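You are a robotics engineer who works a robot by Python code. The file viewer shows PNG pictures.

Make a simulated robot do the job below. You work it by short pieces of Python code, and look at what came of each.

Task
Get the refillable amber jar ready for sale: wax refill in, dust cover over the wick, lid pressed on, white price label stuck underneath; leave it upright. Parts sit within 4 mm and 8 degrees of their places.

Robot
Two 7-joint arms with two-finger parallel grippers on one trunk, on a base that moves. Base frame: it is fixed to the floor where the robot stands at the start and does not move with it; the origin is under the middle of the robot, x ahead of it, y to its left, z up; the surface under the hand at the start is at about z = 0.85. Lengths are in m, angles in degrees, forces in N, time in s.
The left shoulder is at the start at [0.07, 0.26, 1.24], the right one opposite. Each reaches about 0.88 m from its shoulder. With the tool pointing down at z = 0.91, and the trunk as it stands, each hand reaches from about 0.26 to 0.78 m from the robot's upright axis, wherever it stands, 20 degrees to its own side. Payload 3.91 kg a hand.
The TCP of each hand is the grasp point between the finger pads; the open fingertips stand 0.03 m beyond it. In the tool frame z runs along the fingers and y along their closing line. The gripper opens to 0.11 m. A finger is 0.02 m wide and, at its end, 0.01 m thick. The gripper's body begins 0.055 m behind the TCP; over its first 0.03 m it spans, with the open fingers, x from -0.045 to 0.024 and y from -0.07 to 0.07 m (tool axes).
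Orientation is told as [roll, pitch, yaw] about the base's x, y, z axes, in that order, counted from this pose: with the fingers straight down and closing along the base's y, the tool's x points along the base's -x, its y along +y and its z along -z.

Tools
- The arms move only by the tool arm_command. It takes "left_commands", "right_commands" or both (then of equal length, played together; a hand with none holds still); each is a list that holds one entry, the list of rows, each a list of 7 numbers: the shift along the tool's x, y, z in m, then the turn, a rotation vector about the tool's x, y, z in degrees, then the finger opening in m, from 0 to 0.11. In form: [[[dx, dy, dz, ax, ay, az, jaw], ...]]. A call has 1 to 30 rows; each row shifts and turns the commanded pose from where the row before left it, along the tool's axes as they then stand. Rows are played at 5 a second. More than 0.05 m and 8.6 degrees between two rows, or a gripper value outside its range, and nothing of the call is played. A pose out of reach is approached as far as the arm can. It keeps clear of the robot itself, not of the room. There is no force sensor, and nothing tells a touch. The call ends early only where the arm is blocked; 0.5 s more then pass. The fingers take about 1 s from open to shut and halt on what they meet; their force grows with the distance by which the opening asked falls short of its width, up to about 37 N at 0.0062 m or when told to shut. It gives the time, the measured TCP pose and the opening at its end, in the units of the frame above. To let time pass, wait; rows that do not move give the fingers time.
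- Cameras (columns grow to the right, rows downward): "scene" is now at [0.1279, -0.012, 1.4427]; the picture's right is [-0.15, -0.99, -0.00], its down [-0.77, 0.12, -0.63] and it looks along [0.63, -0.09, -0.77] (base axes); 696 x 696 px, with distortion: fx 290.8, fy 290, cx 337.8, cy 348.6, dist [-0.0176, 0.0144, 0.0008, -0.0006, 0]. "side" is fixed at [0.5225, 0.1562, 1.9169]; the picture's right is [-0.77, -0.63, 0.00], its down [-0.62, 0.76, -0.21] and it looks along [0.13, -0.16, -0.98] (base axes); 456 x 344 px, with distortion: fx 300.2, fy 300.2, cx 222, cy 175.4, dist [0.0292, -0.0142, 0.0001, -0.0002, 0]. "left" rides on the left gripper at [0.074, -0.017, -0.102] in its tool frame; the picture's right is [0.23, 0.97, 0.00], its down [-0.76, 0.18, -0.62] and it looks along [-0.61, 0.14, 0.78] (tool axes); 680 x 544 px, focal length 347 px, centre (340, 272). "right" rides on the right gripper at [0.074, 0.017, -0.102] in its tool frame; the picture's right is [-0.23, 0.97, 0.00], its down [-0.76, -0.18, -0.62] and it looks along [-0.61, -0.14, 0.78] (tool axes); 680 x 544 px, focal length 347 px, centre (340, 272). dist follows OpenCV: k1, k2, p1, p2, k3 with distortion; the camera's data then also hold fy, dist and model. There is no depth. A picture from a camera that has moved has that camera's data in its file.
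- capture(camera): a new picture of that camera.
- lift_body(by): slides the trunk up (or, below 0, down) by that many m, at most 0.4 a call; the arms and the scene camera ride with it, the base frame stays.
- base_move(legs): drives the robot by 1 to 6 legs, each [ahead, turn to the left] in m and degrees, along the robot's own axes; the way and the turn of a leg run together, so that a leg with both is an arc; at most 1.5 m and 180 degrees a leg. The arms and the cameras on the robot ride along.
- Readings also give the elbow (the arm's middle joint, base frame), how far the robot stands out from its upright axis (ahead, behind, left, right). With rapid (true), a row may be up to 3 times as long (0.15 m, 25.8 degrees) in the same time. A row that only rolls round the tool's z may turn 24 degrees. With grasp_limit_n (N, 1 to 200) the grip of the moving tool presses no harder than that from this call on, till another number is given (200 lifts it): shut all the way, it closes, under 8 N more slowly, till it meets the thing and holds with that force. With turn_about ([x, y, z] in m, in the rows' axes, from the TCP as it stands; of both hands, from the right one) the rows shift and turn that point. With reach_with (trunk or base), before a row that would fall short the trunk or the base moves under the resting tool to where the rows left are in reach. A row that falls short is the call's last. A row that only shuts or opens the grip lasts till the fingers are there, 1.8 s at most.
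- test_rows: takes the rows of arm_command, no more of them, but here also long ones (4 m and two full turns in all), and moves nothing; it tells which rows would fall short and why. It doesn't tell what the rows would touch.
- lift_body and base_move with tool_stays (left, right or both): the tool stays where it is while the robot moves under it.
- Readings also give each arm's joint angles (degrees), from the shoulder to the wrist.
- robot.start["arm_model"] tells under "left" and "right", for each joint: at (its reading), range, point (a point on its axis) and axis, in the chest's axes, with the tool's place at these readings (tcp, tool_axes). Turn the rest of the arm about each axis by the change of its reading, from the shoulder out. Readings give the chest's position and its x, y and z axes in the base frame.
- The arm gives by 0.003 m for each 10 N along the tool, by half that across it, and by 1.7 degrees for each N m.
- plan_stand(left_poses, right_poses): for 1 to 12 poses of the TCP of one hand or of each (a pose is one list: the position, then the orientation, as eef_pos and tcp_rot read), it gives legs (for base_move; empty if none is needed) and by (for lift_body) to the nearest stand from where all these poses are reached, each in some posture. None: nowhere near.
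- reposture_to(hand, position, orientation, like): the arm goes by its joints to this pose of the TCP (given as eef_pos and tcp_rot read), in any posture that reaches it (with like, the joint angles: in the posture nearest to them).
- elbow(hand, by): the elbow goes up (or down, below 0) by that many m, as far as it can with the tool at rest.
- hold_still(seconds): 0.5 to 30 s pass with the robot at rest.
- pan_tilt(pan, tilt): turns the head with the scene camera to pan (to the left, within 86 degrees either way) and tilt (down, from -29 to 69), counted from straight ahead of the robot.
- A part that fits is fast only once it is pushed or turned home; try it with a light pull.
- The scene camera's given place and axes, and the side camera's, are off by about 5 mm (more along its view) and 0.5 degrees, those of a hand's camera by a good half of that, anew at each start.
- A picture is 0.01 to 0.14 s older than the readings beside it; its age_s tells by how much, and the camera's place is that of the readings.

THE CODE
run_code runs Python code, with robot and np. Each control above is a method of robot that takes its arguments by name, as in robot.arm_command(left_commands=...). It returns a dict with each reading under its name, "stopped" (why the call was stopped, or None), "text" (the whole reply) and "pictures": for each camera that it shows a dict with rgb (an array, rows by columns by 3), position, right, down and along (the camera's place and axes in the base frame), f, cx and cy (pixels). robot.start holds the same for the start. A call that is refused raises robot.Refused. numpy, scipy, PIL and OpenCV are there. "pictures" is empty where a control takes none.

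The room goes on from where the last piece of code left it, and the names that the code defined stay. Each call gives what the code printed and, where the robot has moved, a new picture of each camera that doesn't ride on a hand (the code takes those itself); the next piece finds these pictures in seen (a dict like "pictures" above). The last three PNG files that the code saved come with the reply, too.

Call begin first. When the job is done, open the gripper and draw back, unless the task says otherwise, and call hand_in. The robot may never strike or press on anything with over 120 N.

Request:
begin()

```text
The code runs in /workdir/runs/start0.
clock: 0.0
left_eef_pos: [0.3119, 0.0553, 1.1885]
left_tcp_rot: [-0.1, 0.0, 0.1]
left_gripper_width: 0.1101
left_joint angles: [127.3, 10.5, -81.0, 131.2, -74.1, 37.0, -140.8]
left_elbow: [0.3689, 0.3002, 1.4736]
right_eef_pos: [0.4208, -0.3876, 1.1765]
right_tcp_rot: [0.1, 0.0, -0.1]
right_gripper_width: 0.1099
right_joint angles: [-20.0, 141.2, 23.0, 120.7, -56.5, 35.9, 151.8]
right_elbow: [0.2004, -0.4849, 1.5156]
trunk travel left (down, up): [-0.75, 0.19]
robot x, y, heading: [-0.0016, -0.0011, -0.2]
stands out: [0.473, 0.284, 0.373, 0.569]
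chest position: [-0.0001, -0.0005, 1.2406]
chest axes: [[1.0, 0.0, -0.0001], [0.0, 1.0, 0.0001], [0.0001, -0.0001, 1.0]]
head pan, tilt: [-8.6, 50.7]
at 0 s; pictures: scene, side
```

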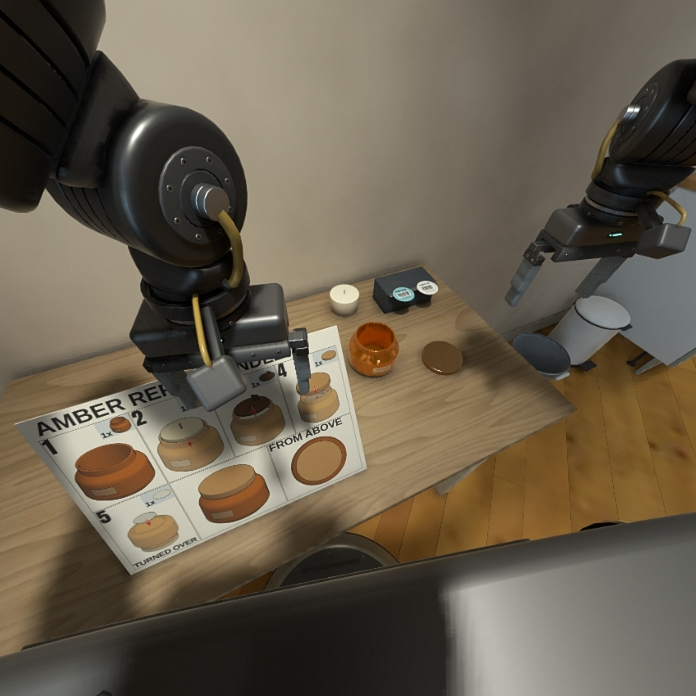

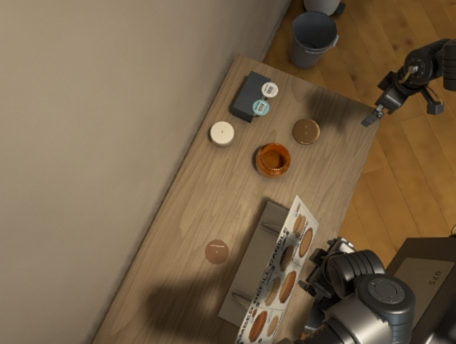

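```python
from PIL import Image
import cv2
print(robot.start.keys())
print(robot.start['arm_model'])
def save(p, name, crop=None, s=1):
    im = Image.fromarray(p['rgb'] if isinstance(p,dict) else p)
    if crop: im = im.crop(crop)
    if s!=1: im = im.resize((int(im.width*s), int(im.height*s)), Image.LANCZOS)
    im.save(name)
P=robot.start['pictures']
print({k:v for k,v in P['scene'].items() if k!='rgb'})
save(P['scene'],'a.png',(0,300,400,600),3)
l=robot.capture(camera='left'); r=robot.capture(camera='right')
print(l['text'])
save(l['pictures']['left'],'l.png',s=1.5); save(r['pictures']['right'],'r.png',s=1.5)
```

```text
dict_keys(['stopped', 'text', 'clock', 'left_eef_pos', 'left_tcp_rot', 'left_gripper_width', 'left_joint angles', 'left_elbow', 'right_eef_pos', 'right_tcp_rot', 'right_gripper_width', 'right_joint angles', 'right_elbow', 'trunk travel left (down, up)', 'robot x, y, heading', 'stands out', 'chest position', 'chest axes', 'head pan, tilt', 'pictures', 'arm_model'])
{'left': {'at': [127.34, 10.47, -80.95, 131.24, -74.14, 37.02, -140.83], 'range': [[-66.0, 170.0], [-23.0, 147.0], [-147.0, 147.0], [2.0, 144.0], [-84.0, 84.0], [-115.0, 115.0], [-172.0, 172.0]], 'point': [[0.0698, 0.188, 0.0001], [0.0698, 0.2603, 0.0], [0.1586, 0.281, 0.0678], [0.3671, 0.299, 0.233], [0.275, 0.0861, 0.2013], [0.3112, 0.0566, 0.1394], [0.3112, 0.0565, 0.0844]], 'axis': [[0.0, -1.0, 0.0001], [-0.6066, 0.0001, 0.795], [-0.7818, -0.1818, -0.5965], [0.6218, -0.1548, -0.7678], [-0.619, 0.5035, -0.6028], [0.6315, 0.7754, -0.0008], [-0.0001, 0.0012, 1.0]], 'slides': [False, False, False, False, False, False, False], 'tcp': [0.3112, 0.0563, -0.0506], 'tool_axes': [[-1.0, -0.0002, -0.0001], [-0.0002, 1.0, -0.0012], [0.0001, -0.0012, -1.0]]}, 'right': {'at': [-20.0, 141.17, 23.01, 120.73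, -56.52, 35.87, 151.79], 'range': [[-66.0, 170.0], [-23.0, 147.0], [-147.0, 147.0], [2.0, 144.0], [-84.0, 84.0], [-115.0, 115.0], [-172.0, 172.0]], 'point': [[0.0698, -0.1876, 0.0001], [0.0698, -0.26, 0.0001], [0.1001, -0.3311, 0.0832], [0.2001, -0.4878, 0.2745], [0.3799, -0.3646, 0.189], [0.4199, -0.3861, 0.1262], [0.4199, -0.386, 0.0712]], 'axis': [[0.0, -1.0, 0.0001], [-0.9397, 0.0, 0.342], [0.2664, -0.6269, 0.7322], [-0.1699, 0.7172, 0.6759], [0.7138, -0.3833, 0.5862], [0.473, 0.8811, 0.0002], [0.0003, 0.0001, -1.0]], 'slides': [False, False, False, False, False, False, False], 'tcp': [0.42, -0.386, -0.0638], 'tool_axes': [[-1.0, 0.0003, -0.0003], [0.0003, 1.0, 0.0001], [0.0003, 0.0001, -1.0]]}}
{'position': array([ 0.1279, -0.012 ,  1.4427]), 'right': array([-1.499e-01, -9.887e-01, -1.000e-04]), 'down': array([-0.7657,  0.1161, -0.6326]), 'along': array([ 0.6255, -0.0947, -0.7745]), 'f': 290.8, 'cx': 337.8, 'cy': 348.6, 'fy': 290.0, 'dist': array([-0.0176,  0.0144,  0.0008, -0.0006,  0.    ]), 'model': 'radial', 'age_s': 0.04}
taken
at 0 s; pictures: a.png, l.png, r.png
```

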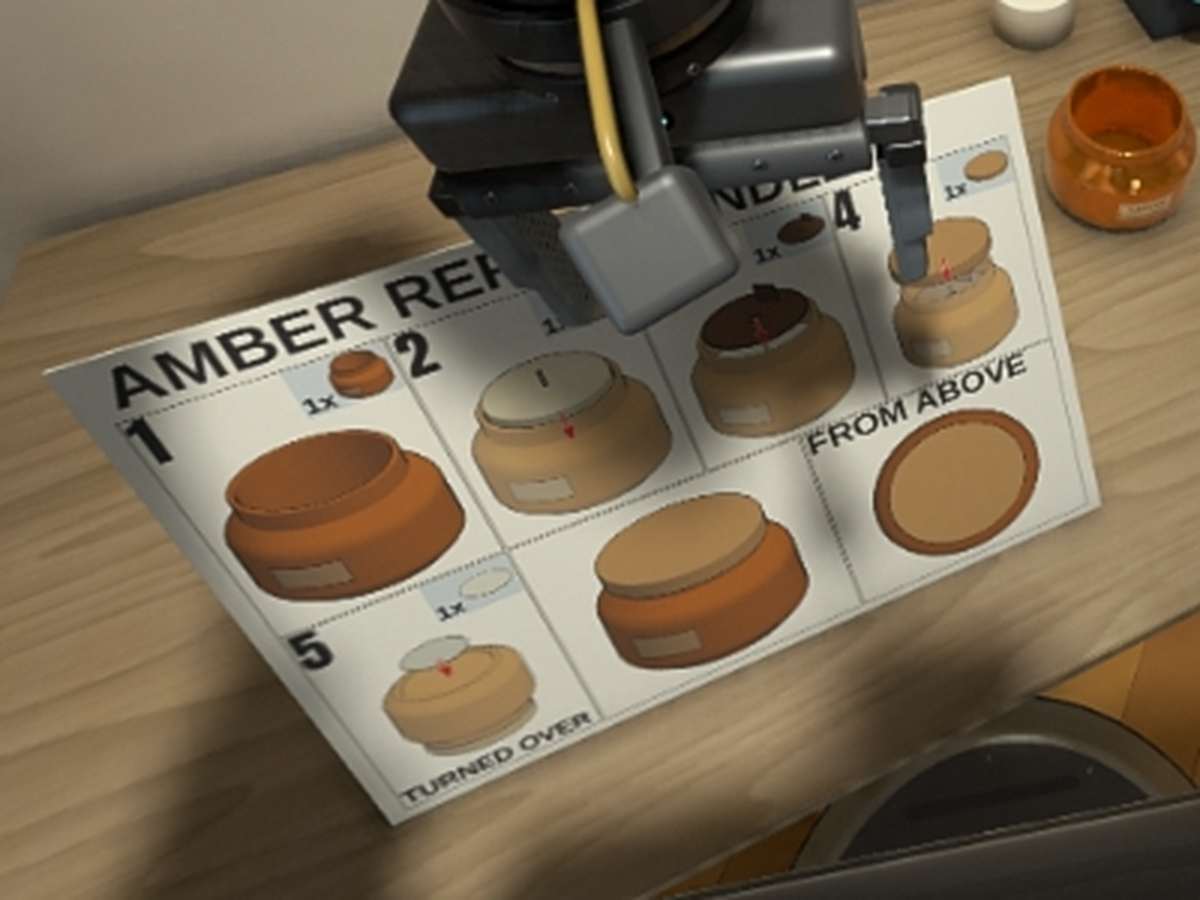

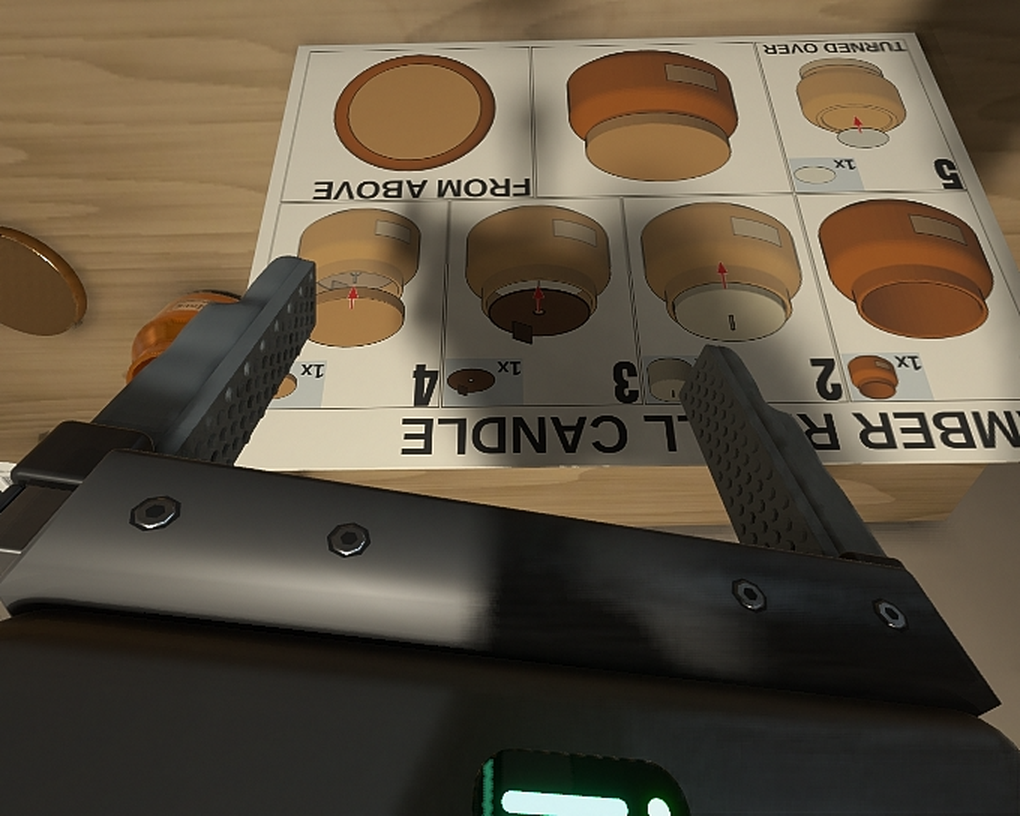

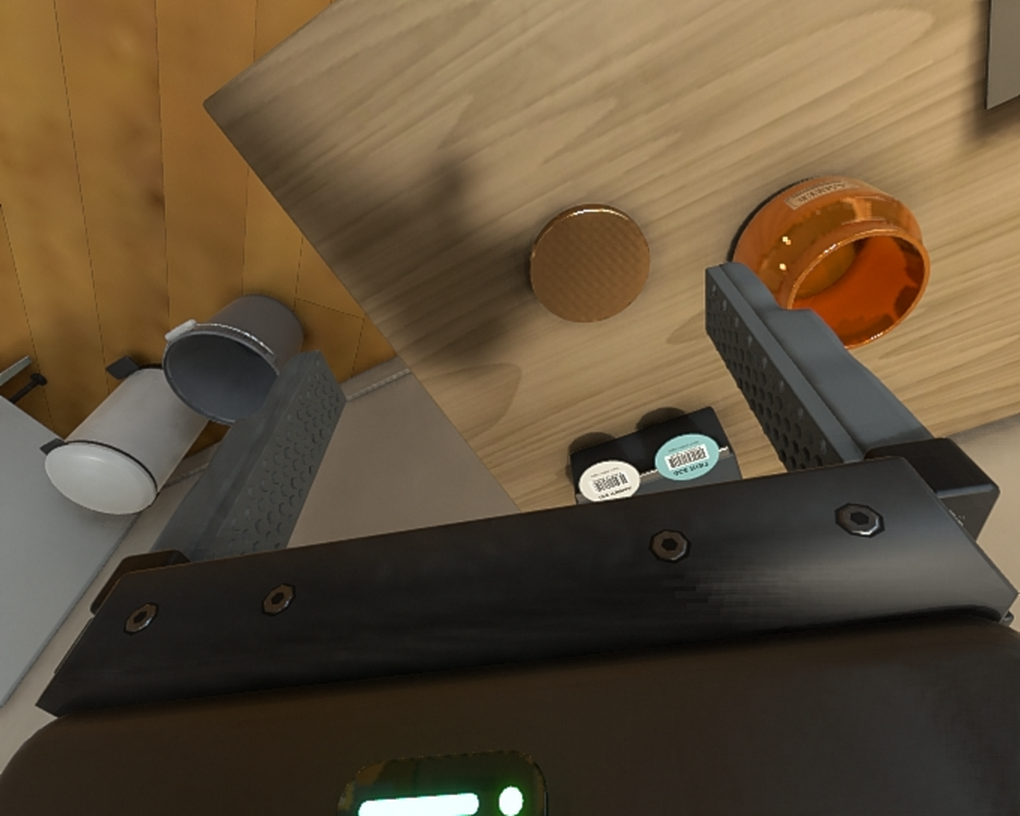

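```python
from scipy.spatial.transform import Rotation as Rot
def ray(p,u,v):
    fy=p.get('fy',p['f'])
    if 'dist' in p and p['dist'] is not None:
        K=np.array([[p['f'],0,p['cx']],[0,fy,p['cy']],[0,0,1]])
        x,y=cv2.undistortPoints(np.array([[[u,v]]],float),K,np.array(p['dist']))[0,0]
    else:
        x,y=(u-p['cx'])/p['f'],(v-p['cy'])/fy
    d=np.array(p['along'])+x*np.array(p['right'])+y*np.array(p['down'])
    return np.array(p['position']), d/np.linalg.norm(d)
def bp(p,u,v,z):
    o,d=ray(p,u,v); return o+d*(z-o[2])/d[2]
def proj(p,X):
    X=np.atleast_2d(X)-np.array(p['position'])
    c=np.stack([X@p['right'],X@p['down'],X@p['along']],1)
    fy=p.get('fy',p['f'])
    if 'dist' in p and p['dist'] is not None:
        K=np.array([[p['f'],0,p['cx']],[0,fy,p['cy']],[0,0,1]])
        return cv2.projectPoints(c,np.zeros(3),np.zeros(3),K,np.array(p['dist']))[0][:,0]
    return np.stack([p['cx']+p['f']*c[:,0]/c[:,2],p['cy']+fy*c[:,1]/c[:,2]],1)
def tri(obs):
    A=np.zeros((3,3));b=np.zeros(3)
    rs=[ray(p,u,v) for p,u,v in obs]
    for o,d in rs:
        M=np.eye(3)-np.outer(d,d);A+=M;b+=M@o
    X=np.linalg.solve(A,b)
    return X,[np.linalg.norm(np.cross(X-o,d)) for o,d in rs]
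S=P['scene'];D=P['side'];R0=r['pictures']['right'];L0=l['pictures']['left']
np.set_printoptions(precision=4,suppress=True)
print('lid',tri([(S,442,355),(D,306,131),(R0,590/1.5,263/1.5)]))
print('wax',tri([(S,344,294),(D,222,132)]))
print('white',tri([(S,427,288),(D,269,90),(R0,610/1.5,481/1.5)]))
print('blue',tri([(S,403,294),(D,261,107),(R0,687/1.5,457/1.5)]))
print('jar top',tri([(S,374,336),(D,273,158),(R0,858/1.5,287/1.5)]))
print('corner',tri([(S,575,409),(R0,204/1.5,104/1.5)]))
for n,(u,v) in dict(cover=(217,251),c1=(238,54),c2=(383,117),c3=(93,343),c4=(340,238),sb1=(268,200),sb2=(219,318)).items(): print(n,bp(D,u,v,0.85))
print('boardtopR',tri([(S,337,325),(D,298,196)]))
print('boardbotR',tri([(S,367,469),(D,319,224)]))
save(D,'a.png',(170,40,400,344),4)
save(S,'b.png',(310,250,490,400),6)
save(R0,'c.png',(330,100,640,360),4)
```

```text
lid (array([ 0.5326, -0.3426,  0.8654]), [np.float64(0.00331196399810602), np.float64(0.0020724401080563608), np.float64(0.0014178499139451677)])
wax (array([ 0.7595, -0.1297,  0.9045]), [np.float64(0.004489910647644258), np.float64(0.004489910647644093)])
white (array([ 0.7264, -0.3565,  0.926 ]), [np.float64(0.003259315147286019), np.float64(0.0016573769854625721), np.float64(0.003016880999301392)])
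blue (array([ 0.7083, -0.2835,  0.9286]), [np.float64(0.00504071462382551), np.float64(0.003386820956445266), np.float64(0.002803475526648869)])
jar top (array([ 0.5615, -0.1636,  0.935 ]), [np.float64(0.0011472147613948366), np.float64(0.00117111369202268), np.float64(0.0009796789542853936)])
corner (array([ 0.3579, -0.6054,  0.8331]), [np.float64(0.00042324804080051665), np.float64(0.0004232480408005004)])
cover [0.5123 0.1958 0.85  ]
c1 [ 0.9299 -0.4421  0.85  ]
c2 [ 0.3409 -0.5789  0.85  ]
c3 [0.6395 0.6678 0.85  ]
c4 [ 0.2109 -0.1083  0.85  ]
sb1 [ 0.4836 -0.0556  0.85  ]
sb2 [0.3721 0.3555 0.85  ]
boardtopR (array([ 0.4377, -0.0596,  1.1181]), [np.float64(0.002082089542569981), np.float64(0.002082089542570007)])
boardbotR (array([ 0.2946, -0.0979,  0.8528]), [np.float64(0.002906707222950864), np.float64(0.002906707222950903)])
at 0 s; pictures: a.png, b.png, c.png
```

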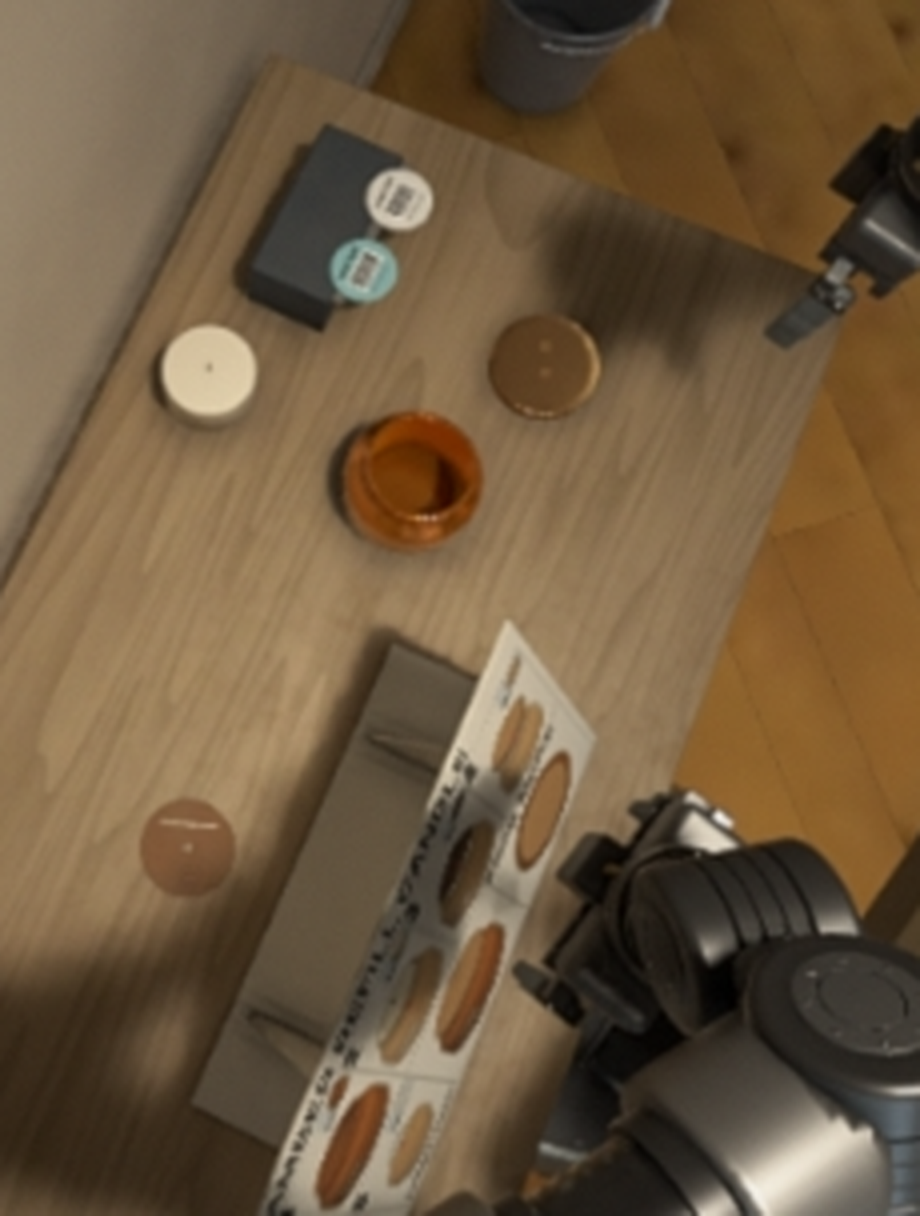

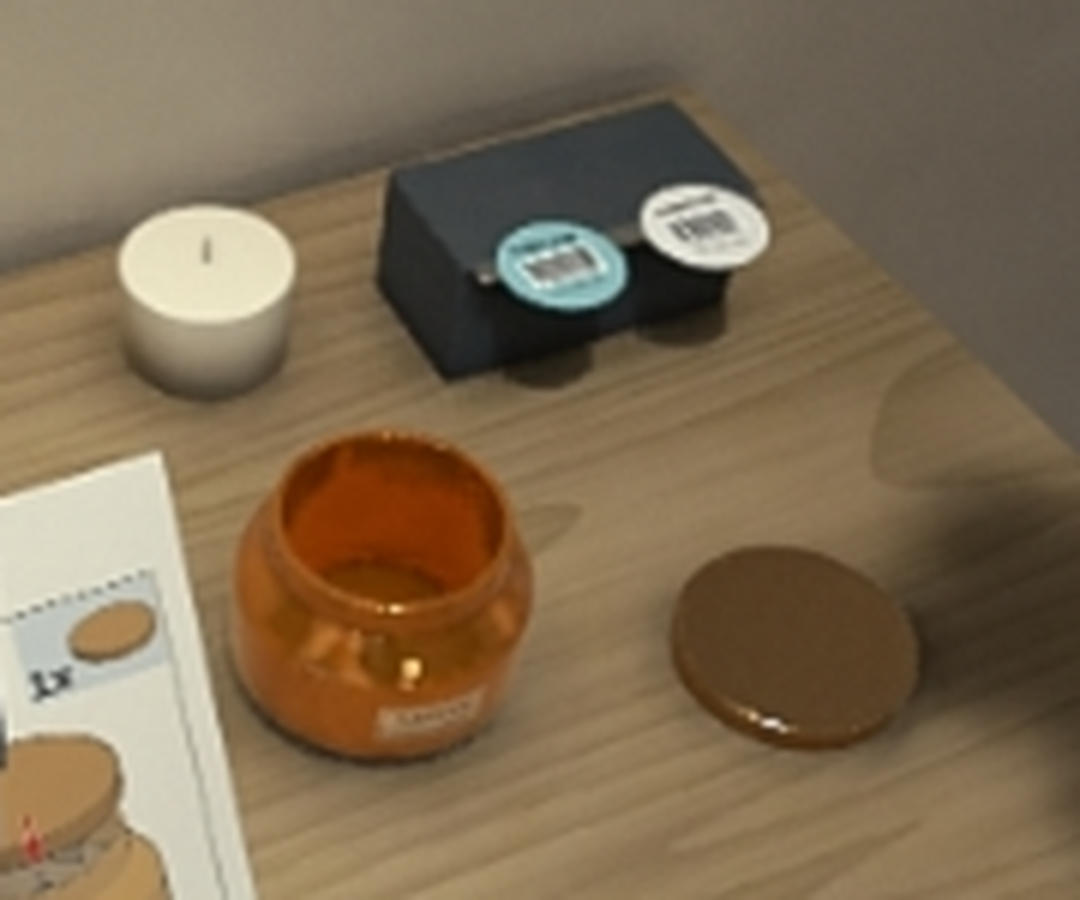

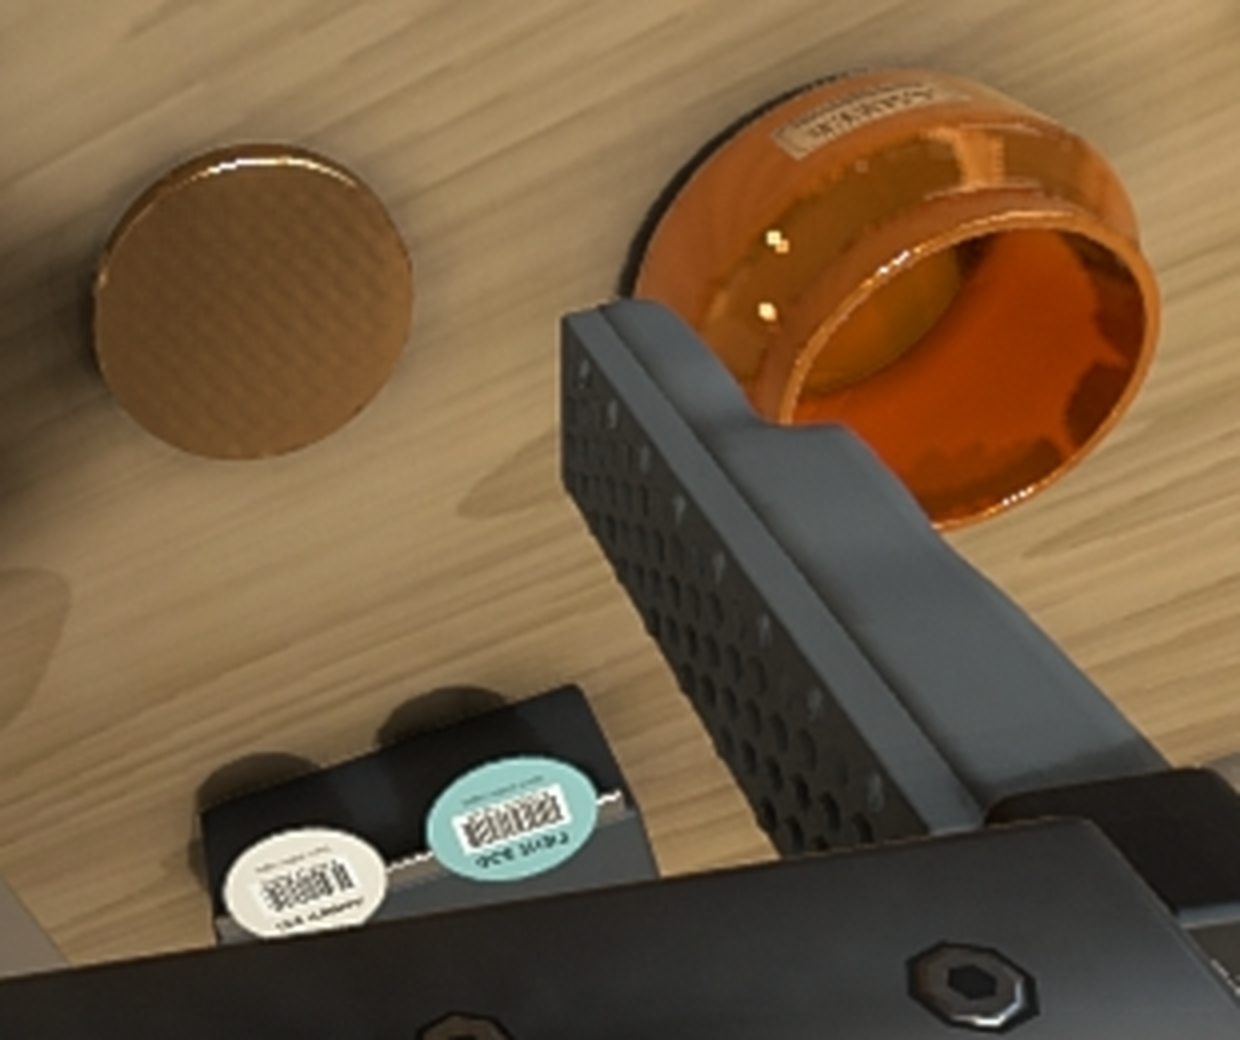

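```python
R0m=np.diag([-1.,1,-1])
def rpy2R(rpy): return Rot.from_euler('xyz',rpy,degrees=True).as_matrix()@R0m
def R2rpy(R): return Rot.from_matrix(R@R0m.T).as_euler('xyz',degrees=True)
state=dict(robot.start)
JAW={'left':0.11,'right':0.11}
def upd(res):
    for k,v in res.items():
        if k not in('pictures','text'): state[k]=v
    return res
def pose(h): return np.array(state[h+'_eef_pos'],float), rpy2R(state[h+'_tcp_rot'])
def mkrows(p0,Ra,p1,Rb,jaw,step=0.03,astep=7.0,nmin=1):
    rv=Rot.from_matrix(Ra.T@Rb).as_rotvec()
    n=max(nmin,int(np.ceil(np.linalg.norm(p1-p0)/step)),int(np.ceil(np.degrees(np.linalg.norm(rv))/astep)))
    rows=[];R=Ra.copy();dR=Rot.from_rotvec(rv/n).as_matrix()
    for i in range(n):
        rows.append(list(map(float,R.T@((p1-p0)/n)))+list(map(float,np.degrees(rv/n)))+[float(jaw)])
        R=R@dR
    return rows
def show(h=None):
    for k in ([h] if h else ['left','right']):
        print(k,np.array(state[k+'_eef_pos']),state[k+'_tcp_rot'],'w',state[k+'_gripper_width'],'q',state[k+'_joint angles'],'elb',state[k+'_elbow'])
def asR(o): 
    o=np.array(o,float)
    return o if o.shape==(3,3) else rpy2R(o)
def play(h,rows,**kw):
    for i in range(0,len(rows),30):
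        res=upd(robot.arm_command(**{h+'_commands':[rows[i:i+30]]},**kw))
        if res['stopped']: print('STOPPED',res['stopped']); return res
    return res
def move(h,p=None,o=None,jaw=None,step=0.03,astep=7.0,nmin=1,quiet=False,**kw):
    p0,Ra=pose(h)
    p1=p0 if p is None else np.array(p,float)
    Rb=Ra if o is None else asR(o)
    if jaw is not None: JAW[h]=jaw
    res=play(h,mkrows(p0,Ra,p1,Rb,JAW[h],step,astep,nmin),**kw)
    if not quiet: show(h)
    return res
def test(h,wps):
    p0,Ra=pose(h);rows=[]
    for p,o in wps:
        rows+=mkrows(p0,Ra,np.array(p,float),asR(o),JAW[h],0.3,45);p0,Ra=np.array(p,float),asR(o)
    t=robot.test_rows(**{h+'_commands':[rows]});print(t['text']);return t
def cap(c):
    res=upd(robot.capture(camera=c));return res['pictures'][c]
test('right',[([0.55,-0.25,1.12],[0,0,15])])
res=move('right',[0.58,-0.27,1.10],[0,0,15])
print(res['text'])
V1=cap('right');save(V1,'a.png',s=1.8)
```

```text
right hand would fall short: row 1 (row 1: joint 2, 5 at its end (1 is at the shoulder); short by 0.029 m and 2.0 degrees; another posture of the arm reaches the last pose; with reach_with the robot looks for a place from which the rows are in reach)
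right [ 0.5541 -0.2873  1.1111] [0.1, -0.2, 12.7] w 0.1099 q [-61.3, 147.0, 67.5, 93.0, -82.5, 23.3, 134.0] elb [0.3678, -0.4439, 1.3872]
clock: 2.2
left_eef_pos: [0.312, 0.0552, 1.1885]
left_tcp_rot: [-0.1, 0.0, 0.1]
left_gripper_width: 0.1101
left_joint angles: [127.5, 10.5, -80.9, 131.0, -74.2, 37.3, -141.0]
left_elbow: [0.3648, 0.3024, 1.4735]
right_eef_pos: [0.5541, -0.2873, 1.1111]
right_tcp_rot: [0.1, -0.2, 12.7]
right_gripper_width: 0.1099
right_joint angles: [-61.3, 147.0, 67.5, 93.0, -82.5, 23.3, 134.0]
right_elbow: [0.3678, -0.4439, 1.3872]
right hand out of reach, approached as far as the arm can: row 7 (row 7: joint 2, 5 at its end (1 is at the shoulder); short by 0.008 m and 1.0 degrees)
right joints allow a turn about the tool's z of: [30.0, -300.0]
trunk travel left (down, up): [-0.75, 0.19]
robot x, y, heading: [-0.0017, -0.0011, -0.2]
stands out: [0.607, 0.284, 0.373, 0.522]
chest position: [-0.0009, -0.0022, 1.2375]
chest axes: [[1.0, -0.0001, -0.0001], [0.0001, 1.0, 0.0001], [0.0001, -0.0001, 1.0]]
head pan, tilt: [-8.6, 50.7]
at 2 s; pictures: scene, side, a.png
```

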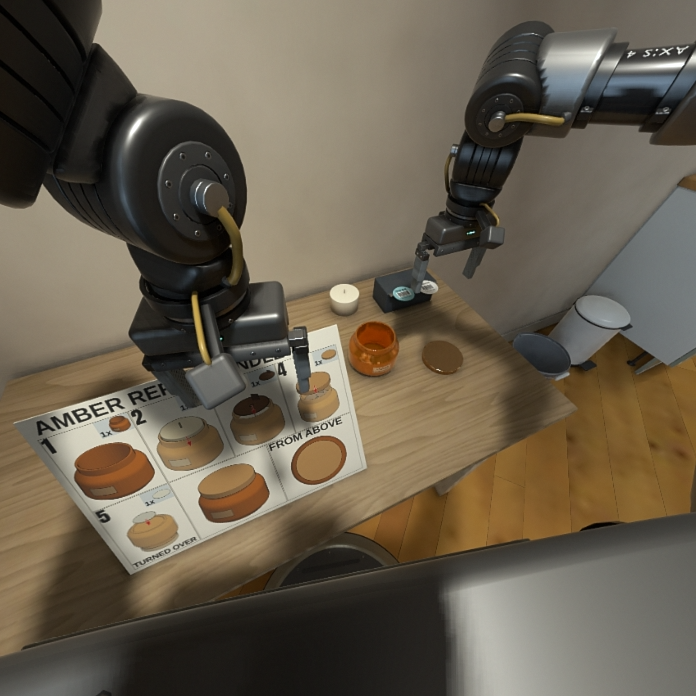

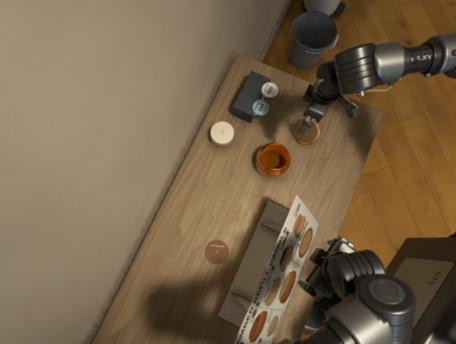

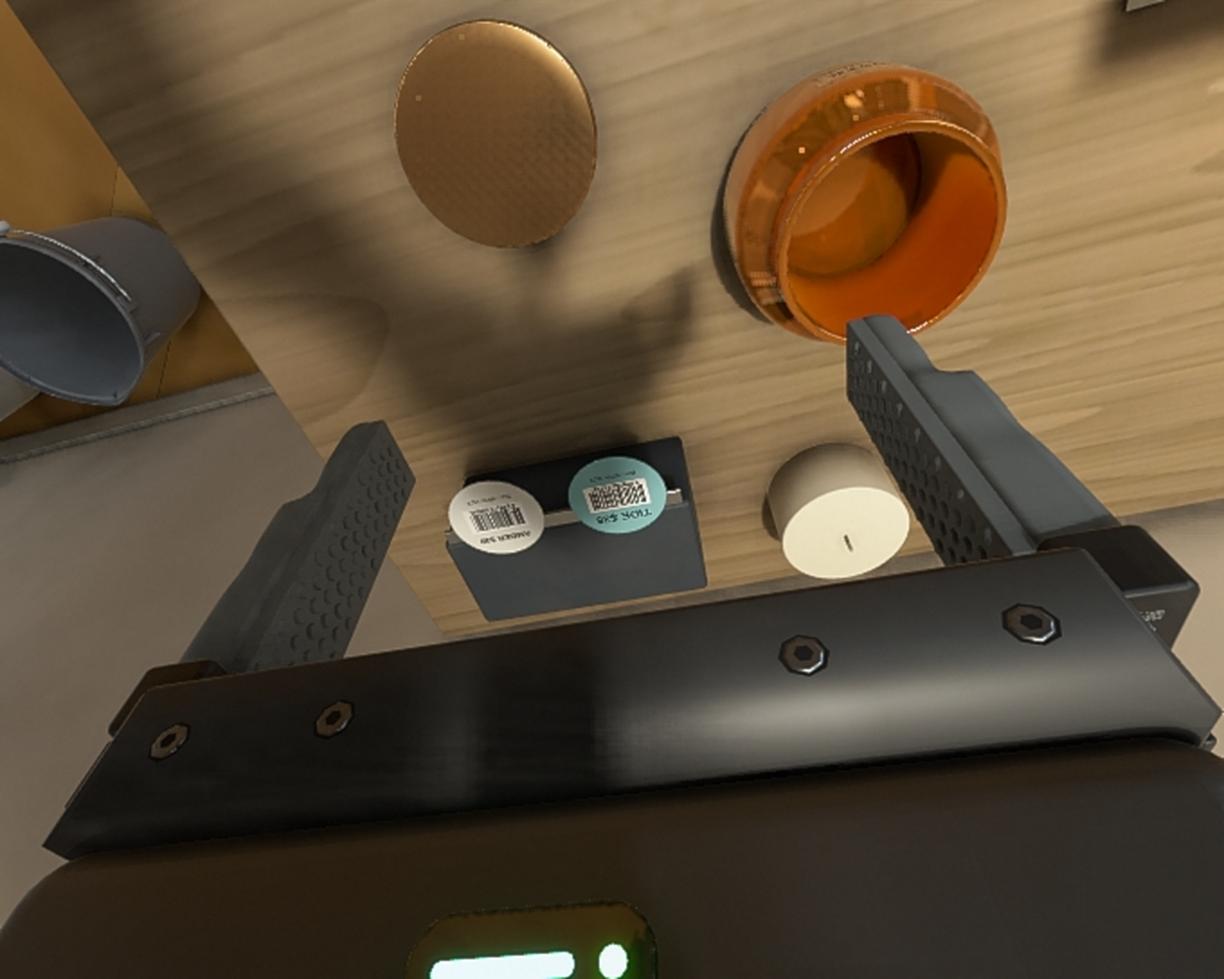

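```python
from scipy.optimize import least_squares
AM=robot.start['arm_model']
def rodr(a,t):
    K=np.array([[0,-a[2],a[1]],[a[2],0,-a[0]],[-a[1],a[0],0]]);return np.eye(3)+np.sin(t)*K+(1-np.cos(t))*K@K
MD={h:dict(at=np.array(AM[h]['at']),rg=np.array(AM[h]['range']),pt=np.array(AM[h]['point']),ax=np.array(AM[h]['axis'])/np.linalg.norm(AM[h]['axis'],axis=1)[:,None],tcp=np.array(AM[h]['tcp']),T=np.array(AM[h]['tool_axes']).T) for h in ('left','right')}
def fkc(h,q):
    m=MD[h];R=np.eye(3);t=np.zeros(3);pts=[];axs=[]
    for i in range(7):
        pts.append(R@m['pt'][i]+t);axs.append(R@m['ax'][i])
        Ri=rodr(m['ax'][i],np.radians(q[i]-m['at'][i]))
        t=t+R@(m['pt'][i]-Ri@m['pt'][i]);R=R@Ri
    return R@m['tcp']+t,R@m['T'],np.array(pts),np.array(axs)
def chest(): return np.array(state['chest position']),np.array(state['chest axes']).T
def fk(h,q,ch=None):
    c,C=ch or chest();p,R,pts,_=fkc(h,q);return c+C@p,C@R,c+pts@C.T
def ik(h,p,o,q0,ch=None,iters=80,center=True):
    c,C=ch or chest();pt=C.T@(np.array(p)-c);Rt=C.T@asR(o);rg=MD[h]['rg'];q=np.clip(np.array(q0,float),rg[:,0],rg[:,1])
    mid=rg.mean(1);half=(rg[:,1]-rg[:,0])/2
    for it in range(iters):
        pp,R,pts,axs=fkc(h,q)
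        e=np.r_[pt-pp,0.3*Rot.from_matrix(Rt@R.T).as_rotvec()]
        J=np.vstack([np.cross(axs,pp-pts).T,0.3*axs.T])
        Ji=J.T@np.linalg.inv(J@J.T+1e-4*np.eye(6))
        dq=Ji@e
        if center and it<iters-10:
            g=-((q-mid)/half)**5*0.3
            dq+= (np.eye(7)-Ji@J)@g
        n=np.abs(dq).max()
        if n>0.3: dq*=0.3/n
        q=np.clip(q+np.degrees(dq),rg[:,0],rg[:,1])
    pp,R,pts,axs=fkc(h,q)
    err=np.linalg.norm(np.r_[pt-pp,0.3*Rot.from_matrix(Rt@R.T).as_rotvec()])
    return q,err,min((q-rg[:,0]).min(),(rg[:,1]-q).min())
def iks(h,p,o,ch=None,n=25,pr=True):
    rg=MD[h]['rg'];rng=np.random.default_rng(0);out=[]
    for i in range(n):
        q,e,m=ik(h,p,o,rng.uniform(rg[:,0],rg[:,1]),ch)
        if e<0.002 and all(np.abs(q-x[0]).max()>15 for x in out): out.append((q,m))
    out.sort(key=lambda x:-x[1])
    if pr:
        for q,m in out: print('  ',np.round(q),'m',round(m),'elb',fk(h,q,ch)[2][3].round(2))
    return out
print(fk('right',state['right_joint angles'])[0],state['right_eef_pos'])
for nm,p,o in [('wax',[0.76,-0.13,0.92],[0,0,0]),('jar',[0.56,-0.165,0.96],[0,0,0]),('lid',[0.53,-0.34,0.88],[0,0,0])]:
    print(nm);iks('right',p,o)
print('cover L');iks('left',[0.51,0.195,0.89],[0,0,15])
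save(V1,'a.png',(380,20,580,200),6)
save(V1,'b.png',(230,230,520,350),4)
```

```text
[ 0.5532 -0.2896  1.1114] [0.5541, -0.2873, 1.1111]
wax
jar
   [  99.   19. -109.   89.  -74.    9.  160.] m 10 elb [ 0.43 -0.36  1.29]
lid
   [  89.   42. -107.   93.  -72.   -2.  140.] m 12 elb [ 0.37 -0.49  1.22]
   [  91.  -22.  112.   93.   68.   -0. -161.] m 1 elb [ 0.43 -0.15  1.23]
cover L
at 2 s; pictures: a.png, b.png
```

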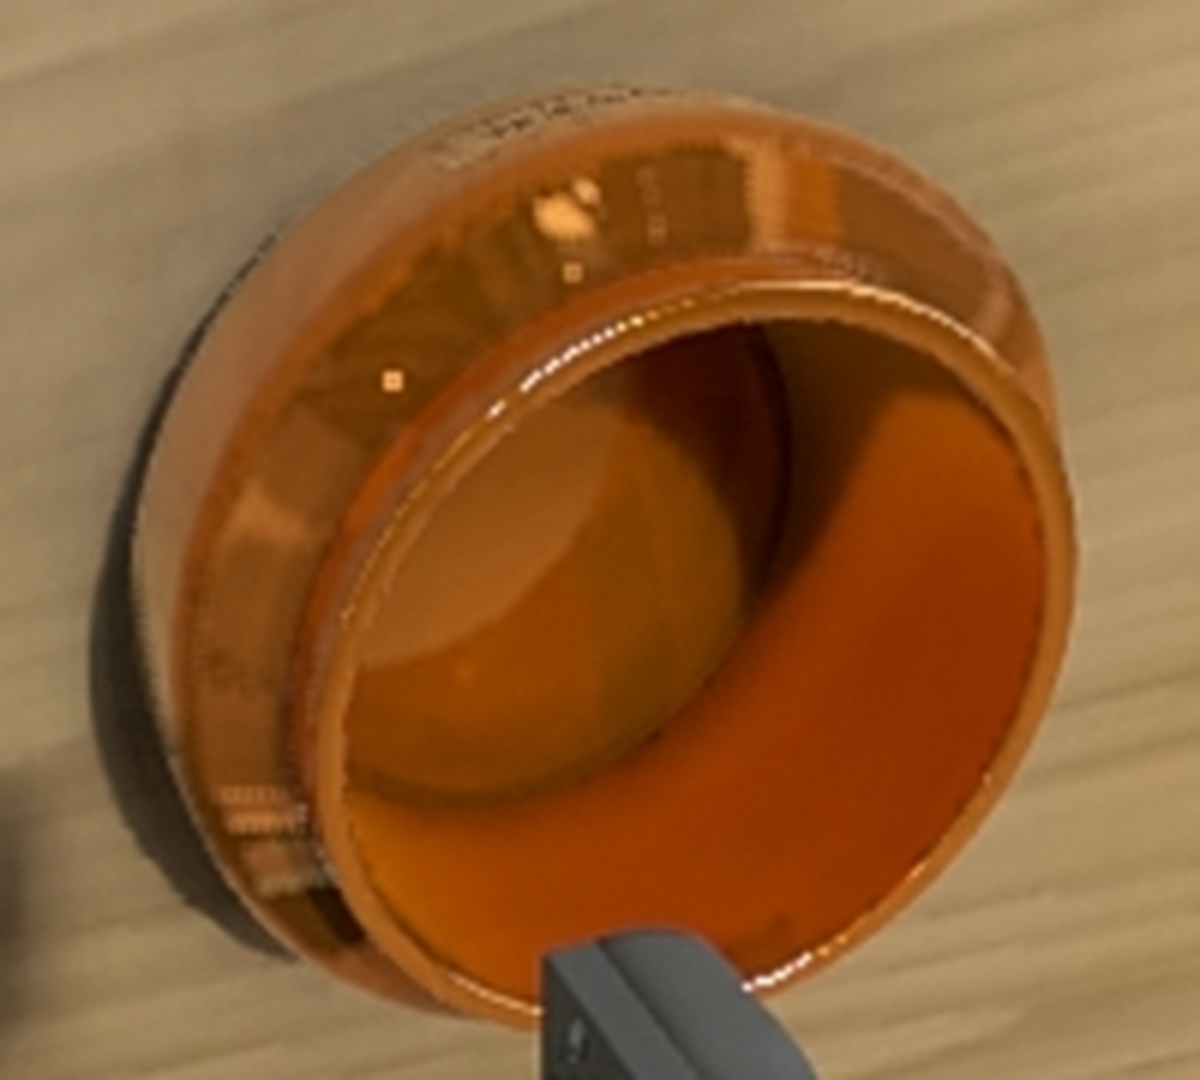

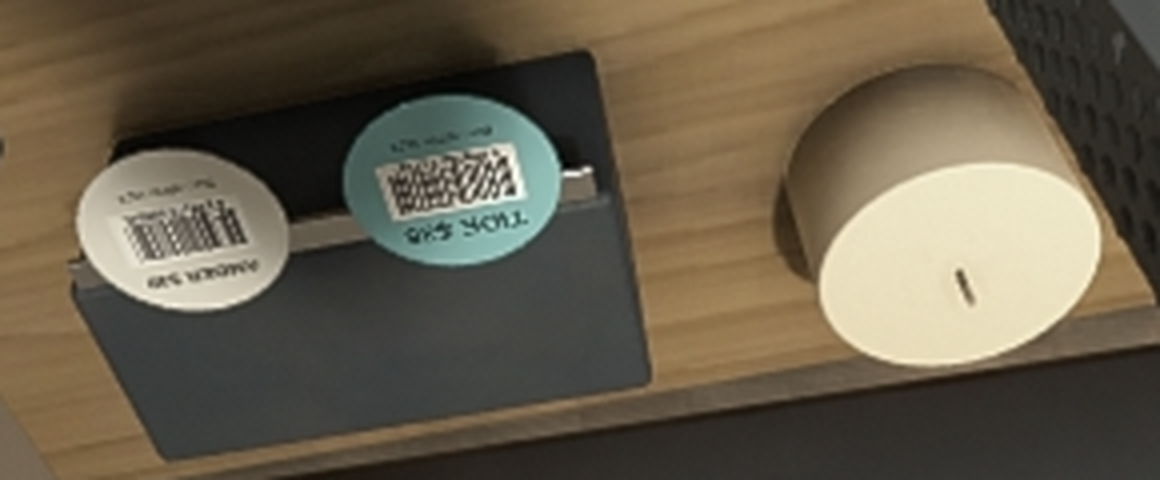

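```python
from scipy.ndimage import map_coordinates, gaussian_filter
def cpts(c,r,ang,n=(0,0,1)):
    n=np.array(n,float);n/=np.linalg.norm(n)
    a=np.array([1.,0,0]) if abs(n[0])<0.9 else np.array([0,1.,0])
    e1=a-n*(a@n);e1/=np.linalg.norm(e1);e2=np.cross(n,e1)
    return np.array(c)+r*(np.outer(np.cos(ang),e1)+np.outer(np.sin(ang),e2))
def fitcirc(obs,x0,fix={},n=(0,0,1),pr=True):
    # obs: list of (pic, Nx2 px); x=[cx,cy,cz,r]
    free=[i for i in range(4) if i not in fix];x0=np.array(x0,float)
    for k,v in fix.items(): x0[k]=v
    ang=np.linspace(0,2*np.pi,721)
    def f(y):
        x=x0.copy();x[free]=y;out=[]
        for p,px in obs:
            C=proj(p,cpts(x[:3],x[3],ang,n));px=np.array(px,float)
            i=np.argmin(((px[:,None]-C[None,:-1])**2).sum(2),1);t=C[i+1]-C[i];t/=np.linalg.norm(t,axis=1)[:,None]
            d=px-C[i];out.append(d[:,0]*t[:,1]-d[:,1]*t[:,0])
        return np.concatenate(out)
    s=least_squares(f,x0[free],loss='soft_l1',f_scale=0.5,x_scale=0.01,diff_step=None)
    x=x0.copy();x[free]=s.x
    if pr: print('fit',x,'rms',np.sqrt(np.mean(s.fun**2)).round(2),'n',len(s.fun))
    return x
def edgepts(p,x,w=3,n=(0,0,1),ang=None,thr=4,mask=None):
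    im=gaussian_filter(p['rgb'].astype(float),(0.7,0.7,0))
    if ang is None: ang=np.linspace(0,2*np.pi,72,endpoint=False)
    C=proj(p,cpts(x[:3],x[3],ang,n));C2=proj(p,cpts(x[:3],x[3],ang+0.01,n));t=C2-C;t/=np.linalg.norm(t,axis=1)[:,None];N=np.stack([t[:,1],-t[:,0]],1)
    s=np.arange(-w,w+0.01,0.1);out=[]
    for c,nn in zip(C,N):
        if not(3<c[0]<im.shape[1]-4 and 3<c[1]<im.shape[0]-4): continue
        if mask is not None and not mask(c): continue
        q=c+np.outer(s,nn)
        def smp(q): return np.stack([map_coordinates(im[...,k],[q[:,1],q[:,0]],order=1) for k in range(3)],1)
        g=np.linalg.norm(smp(q+0.5*nn)-smp(q-0.5*nn),axis=1);i=g.argmax()
        if g[i]>thr and 0<i<len(s)-1: out.append(q[i])
    return np.array(out)
def uncrop(pts,o,s): return (np.array(pts,float)+0.5)/s-0.5+np.array(o)
def overlay(p,circs,name,crop=None,s=4,pts=None,lines=None):
    H,W=p['rgb'].shape[:2]
    if crop is None: crop=(0,0,W,H)
    im=Image.fromarray(p['rgb']).crop(crop);im=np.array(im.resize((int(im.width*s),int(im.height*s)),Image.LANCZOS))
    cols=[(0,255,0),(0,255,255),(255,0,255),(255,255,0),(80,80,255),(255,0,0)]
    T=lambda q:(np.array(q)-np.array(crop[:2])+0.5)*s-0.5
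    for k,c in enumerate(circs):
        n=c[4:7] if len(c)>4 else (0,0,1)
        for q in T(proj(p,cpts(c[:3],c[3],np.linspace(0,2*np.pi,90),n))): cv2.circle(im,(int(round(q[0])),int(round(q[1]))),1,cols[k%6],-1)
    if pts is not None:
        for q in T(pts): cv2.circle(im,(int(round(q[0])),int(round(q[1]))),2,(255,0,0),-1)
    if lines is not None:
        for k,Ln in enumerate(lines):
            cv2.polylines(im,[np.round(T(proj(p,np.array(Ln)))).astype(np.int32)],False,cols[k%6],1)
    Image.fromarray(im).save(name)
rin=fitcirc([(V1,uncrop([(1042,560),(750,320),(345,740),(520,420),(980,780),(950,375),(430,955)],(380,20),6)),(R0,uncrop([(1145,300),(1030,228),(792,420),(870,290),(1000,495),(1100,420)],(330,100),4))],[0.56,-0.165,0.935,0.043])
rout=fitcirc([(V1,uncrop([(1078,560),(780,278),(315,750),(430,995),(900,905),(1005,790)],(380,20),6)),(R0,uncrop([(1162,310),(1030,208),(778,420),(1000,515),(1110,440)],(330,100),4))],[0.56,-0.165,0.935,0.047])
lid=np.array([0.5326,-0.3426,0.86,0.048])
lid=fitcirc([(V1,np.array([(395,120),(487,20),(597,140),(515,248),(420,200),(570,60)])/1.8),(R0,uncrop([(95,310),(412,290),(240,461),(270,152),(130,410),(370,400)],(330,100),4))],lid)
wax=fitcirc([(V1,uncrop([(820,280),(1102,240),(1000,163),(930,366),(870,200),(1050,325)],(230,230),4)),(S,uncrop([(118,268),(297,268),(207,206),(207,324)],(310,250),6))],[0.76,-0.13,0.90,0.04])
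wl=fitcirc([(V1,uncrop([(77,215),(290,238),(165,148),(200,311),(100,275),(260,182)],(230,230),4)),(R0,uncrop([(222,890),(388,875),(305,828),(250,843),(360,920)],(330,100),4)),(S,uncrop([(640,220),(770,232),(695,183),(715,269)],(310,250),6))],[0.726,-0.356,0.925,0.028])
overlay(V1,[rin,rout,lid,wax,wl,[rout[0],rout[1],0.86,0.06],[rout[0],rout[1],0.90,0.06]],'a.png',(200,0,600,350),3)
```

```text
fit [ 0.564  -0.17    0.94    0.0429] rms 0.88 n 13
fit [ 0.5625 -0.1718  0.9445  0.0462] rms 1.1 n 11
fit [ 0.539  -0.345   0.8603  0.0505] rms 0.67 n 12
fit [ 0.774  -0.1279  0.895   0.043 ] rms 0.37 n 10
fit [ 0.7334 -0.3601  0.923   0.0299] rms 0.64 n 15
at 2 s; pictures: a.png
```

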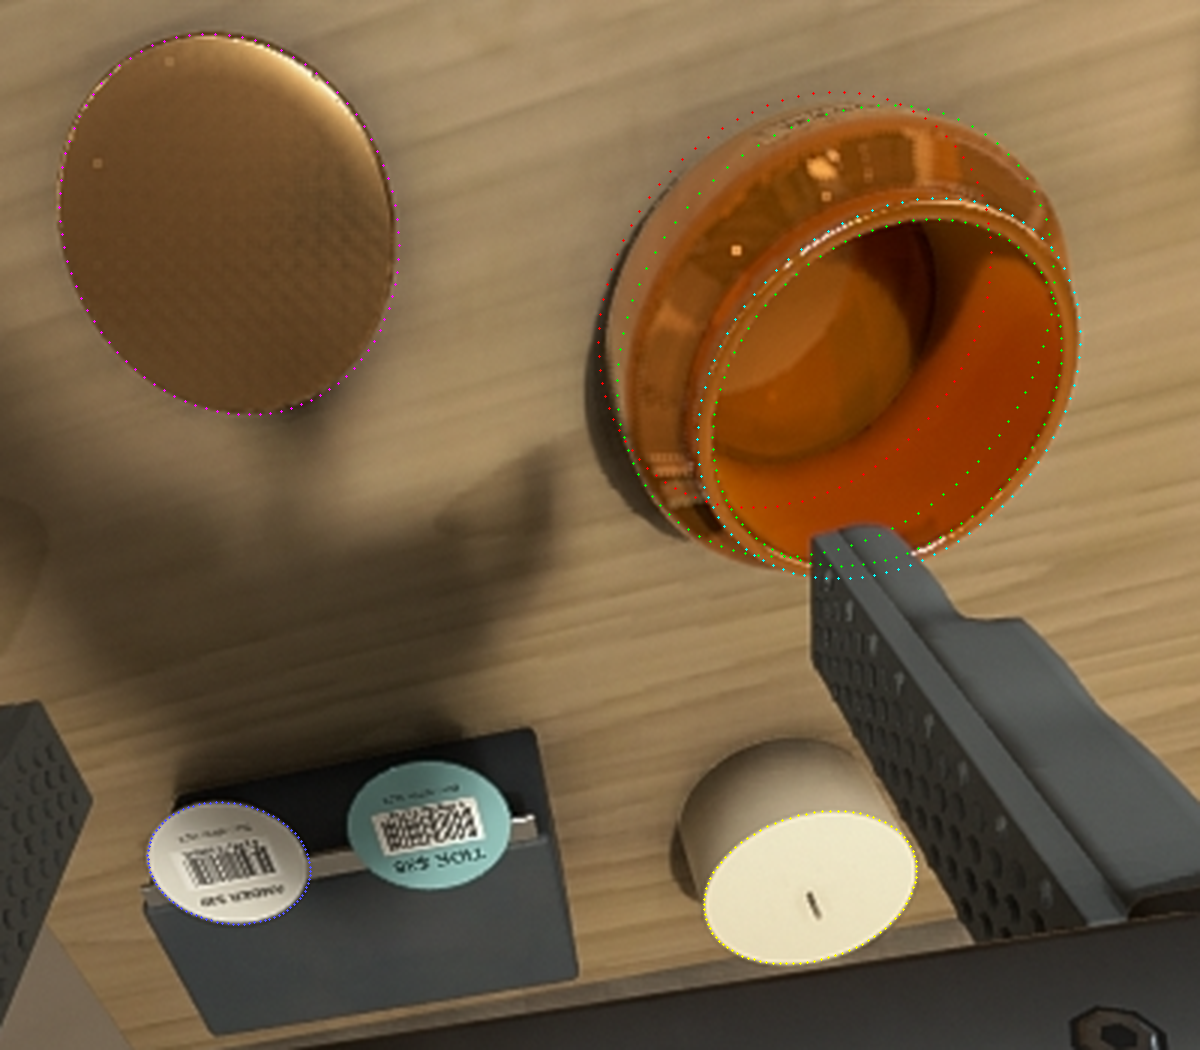

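```python
import time
def ik(h,p,o,q0,ch=None,wl=0.004,wq=0.0):
    c,C=ch or chest();pt=C.T@(np.array(p)-c);Rt=C.T@asR(o);rg=MD[h]['rg'];q0=np.clip(np.array(q0,float),rg[:,0]+0.01,rg[:,1]-0.01)
    cache={}
    def ev(q):
        k=q.tobytes()
        if k not in cache:
            cache.clear()
            pp,R,pts,axs=fkc(h,q)
            e=np.r_[pp-pt,0.3*Rot.from_matrix(R@Rt.T).as_rotvec()]
            J=np.vstack([np.cross(axs,pp-pts).T,0.3*axs.T])*np.pi/180
            a=np.exp(-(q-rg[:,0])/15);b=np.exp(-(rg[:,1]-q)/15)
            cache[k]=(np.r_[e,wl*(a+b),wq*(q-q0)],np.vstack([J,np.diag(wl*(b-a)/15),wq*np.eye(7)]))
        return cache[k]
    s=least_squares(lambda q:ev(q)[0],q0,lambda q:ev(q)[1],bounds=(rg[:,0],rg[:,1]),max_nfev=50,x_scale=30)
    q=s.x
    return q,np.linalg.norm(s.fun[:6]),min((q-rg[:,0]).min(),(rg[:,1]-q).min())
def mkch(x=0,y=0,hd=0,z=1.24): return np.array([x,y,z]),Rot.from_euler('z',hd,degrees=True).as_matrix()
t=time.time()
for z in (1.1,1.24,1.4):
  print('== trunk',z)
  for nm,h,p,o in [('wax','right',[0.77,-0.13,0.92],[0,0,0]),('jar','right',[0.56,-0.165,0.96],[0,0,0]),('lid','right',[0.53,-0.34,0.88],[0,0,0]),('cover','left',[0.51,0.195,0.89],[0,0,15]),('jarL','left',[0.56,-0.165,0.96],[0,0,-30])]:
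    print(nm);iks(h,p,o,mkch(z=z),n=12)
print(time.time()-t)
```

```text
== trunk 1.1
wax
jar
   [ 121.   16. -120.   92.  -69.   29.  163.] m 9 elb [ 0.4  -0.34  1.28]
lid
   [ 117.   39. -127.  101.  -67.   16.  148.] m 17 elb [ 0.35 -0.48  1.22]
   [-59. 143.  45. 102. -60.  19. 150.] m 4 elb [ 0.35 -0.47  1.24]
   [ 115.  -20.  123.  102.   62.   18. -170.] m 2 elb [ 0.41 -0.15  1.24]
cover
   [ 124.   18. -136.  109.  -49.   20. -170.] m 2 elb [0.39 0.36 1.29]
jarL
== trunk 1.24
wax
jar
   [ 102.   18. -116.   90.  -68.   12.  162.] m 10 elb [ 0.43 -0.35  1.31]
lid
   [  96.   40. -121.   94.  -62.    2.  144.] m 22 elb [ 0.38 -0.48  1.25]
   [  97.  -19.  125.   95.   57.    4. -165.] m 4 elb [ 0.44 -0.16  1.27]
cover
   [ 107.   15. -141.  103.  -42.    7. -172.] m 0 elb [0.43 0.34 1.32]
jarL
== trunk 1.4
wax
jar
   [  82.   15. -114.   75.  -63.   -1.  151.] m 21 elb [ 0.44 -0.33  1.33]
   [  27.   -3.  -14.   83.   10. -110.    5.] m 5 elb [ 0.27 -0.23  1.08]
lid
   [  71.   35. -112.   72.  -55.   -5.  129.] m 29 elb [ 0.38 -0.45  1.28]
   [ 20.   3.  13.  79. -11. -99.  -2.] m 16 elb [ 0.23 -0.29  1.05]
   [  77.  -14.  124.   73.   51.   -3. -152.] m 9 elb [ 0.43 -0.19  1.3 ]
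cover
   [ 66.  23. -98.  77. -67. -18. 158.] m 14 elb [0.4  0.38 1.25]
   [  17.   -0.  -15.   85.   18. -102.   11.] m 13 elb [0.21 0.25 1.05]
jarL
4.9189934730529785
at 2 s; pictures: none, as the robot has not moved
```

```python
im=Image.fromarray(L0['rgb'])
def gam(im,g=0.6): return Image.fromarray((255*(np.array(im)/255.)**g).astype(np.uint8))
gam(im.crop((280,120,550,280)).rotate(180).resize((1350,800),Image.LANCZOS)).save('a.png')
gam(im.crop((490,10,650,140)).rotate(180).resize((1120,910),Image.LANCZOS),0.8).save('b.png')
gam(im.crop((170,20,510,280)).rotate(180).resize((1190,910),Image.LANCZOS),0.8).save('c.png')
```

```text
at 2 s; pictures: a.png, b.png, c.png
```

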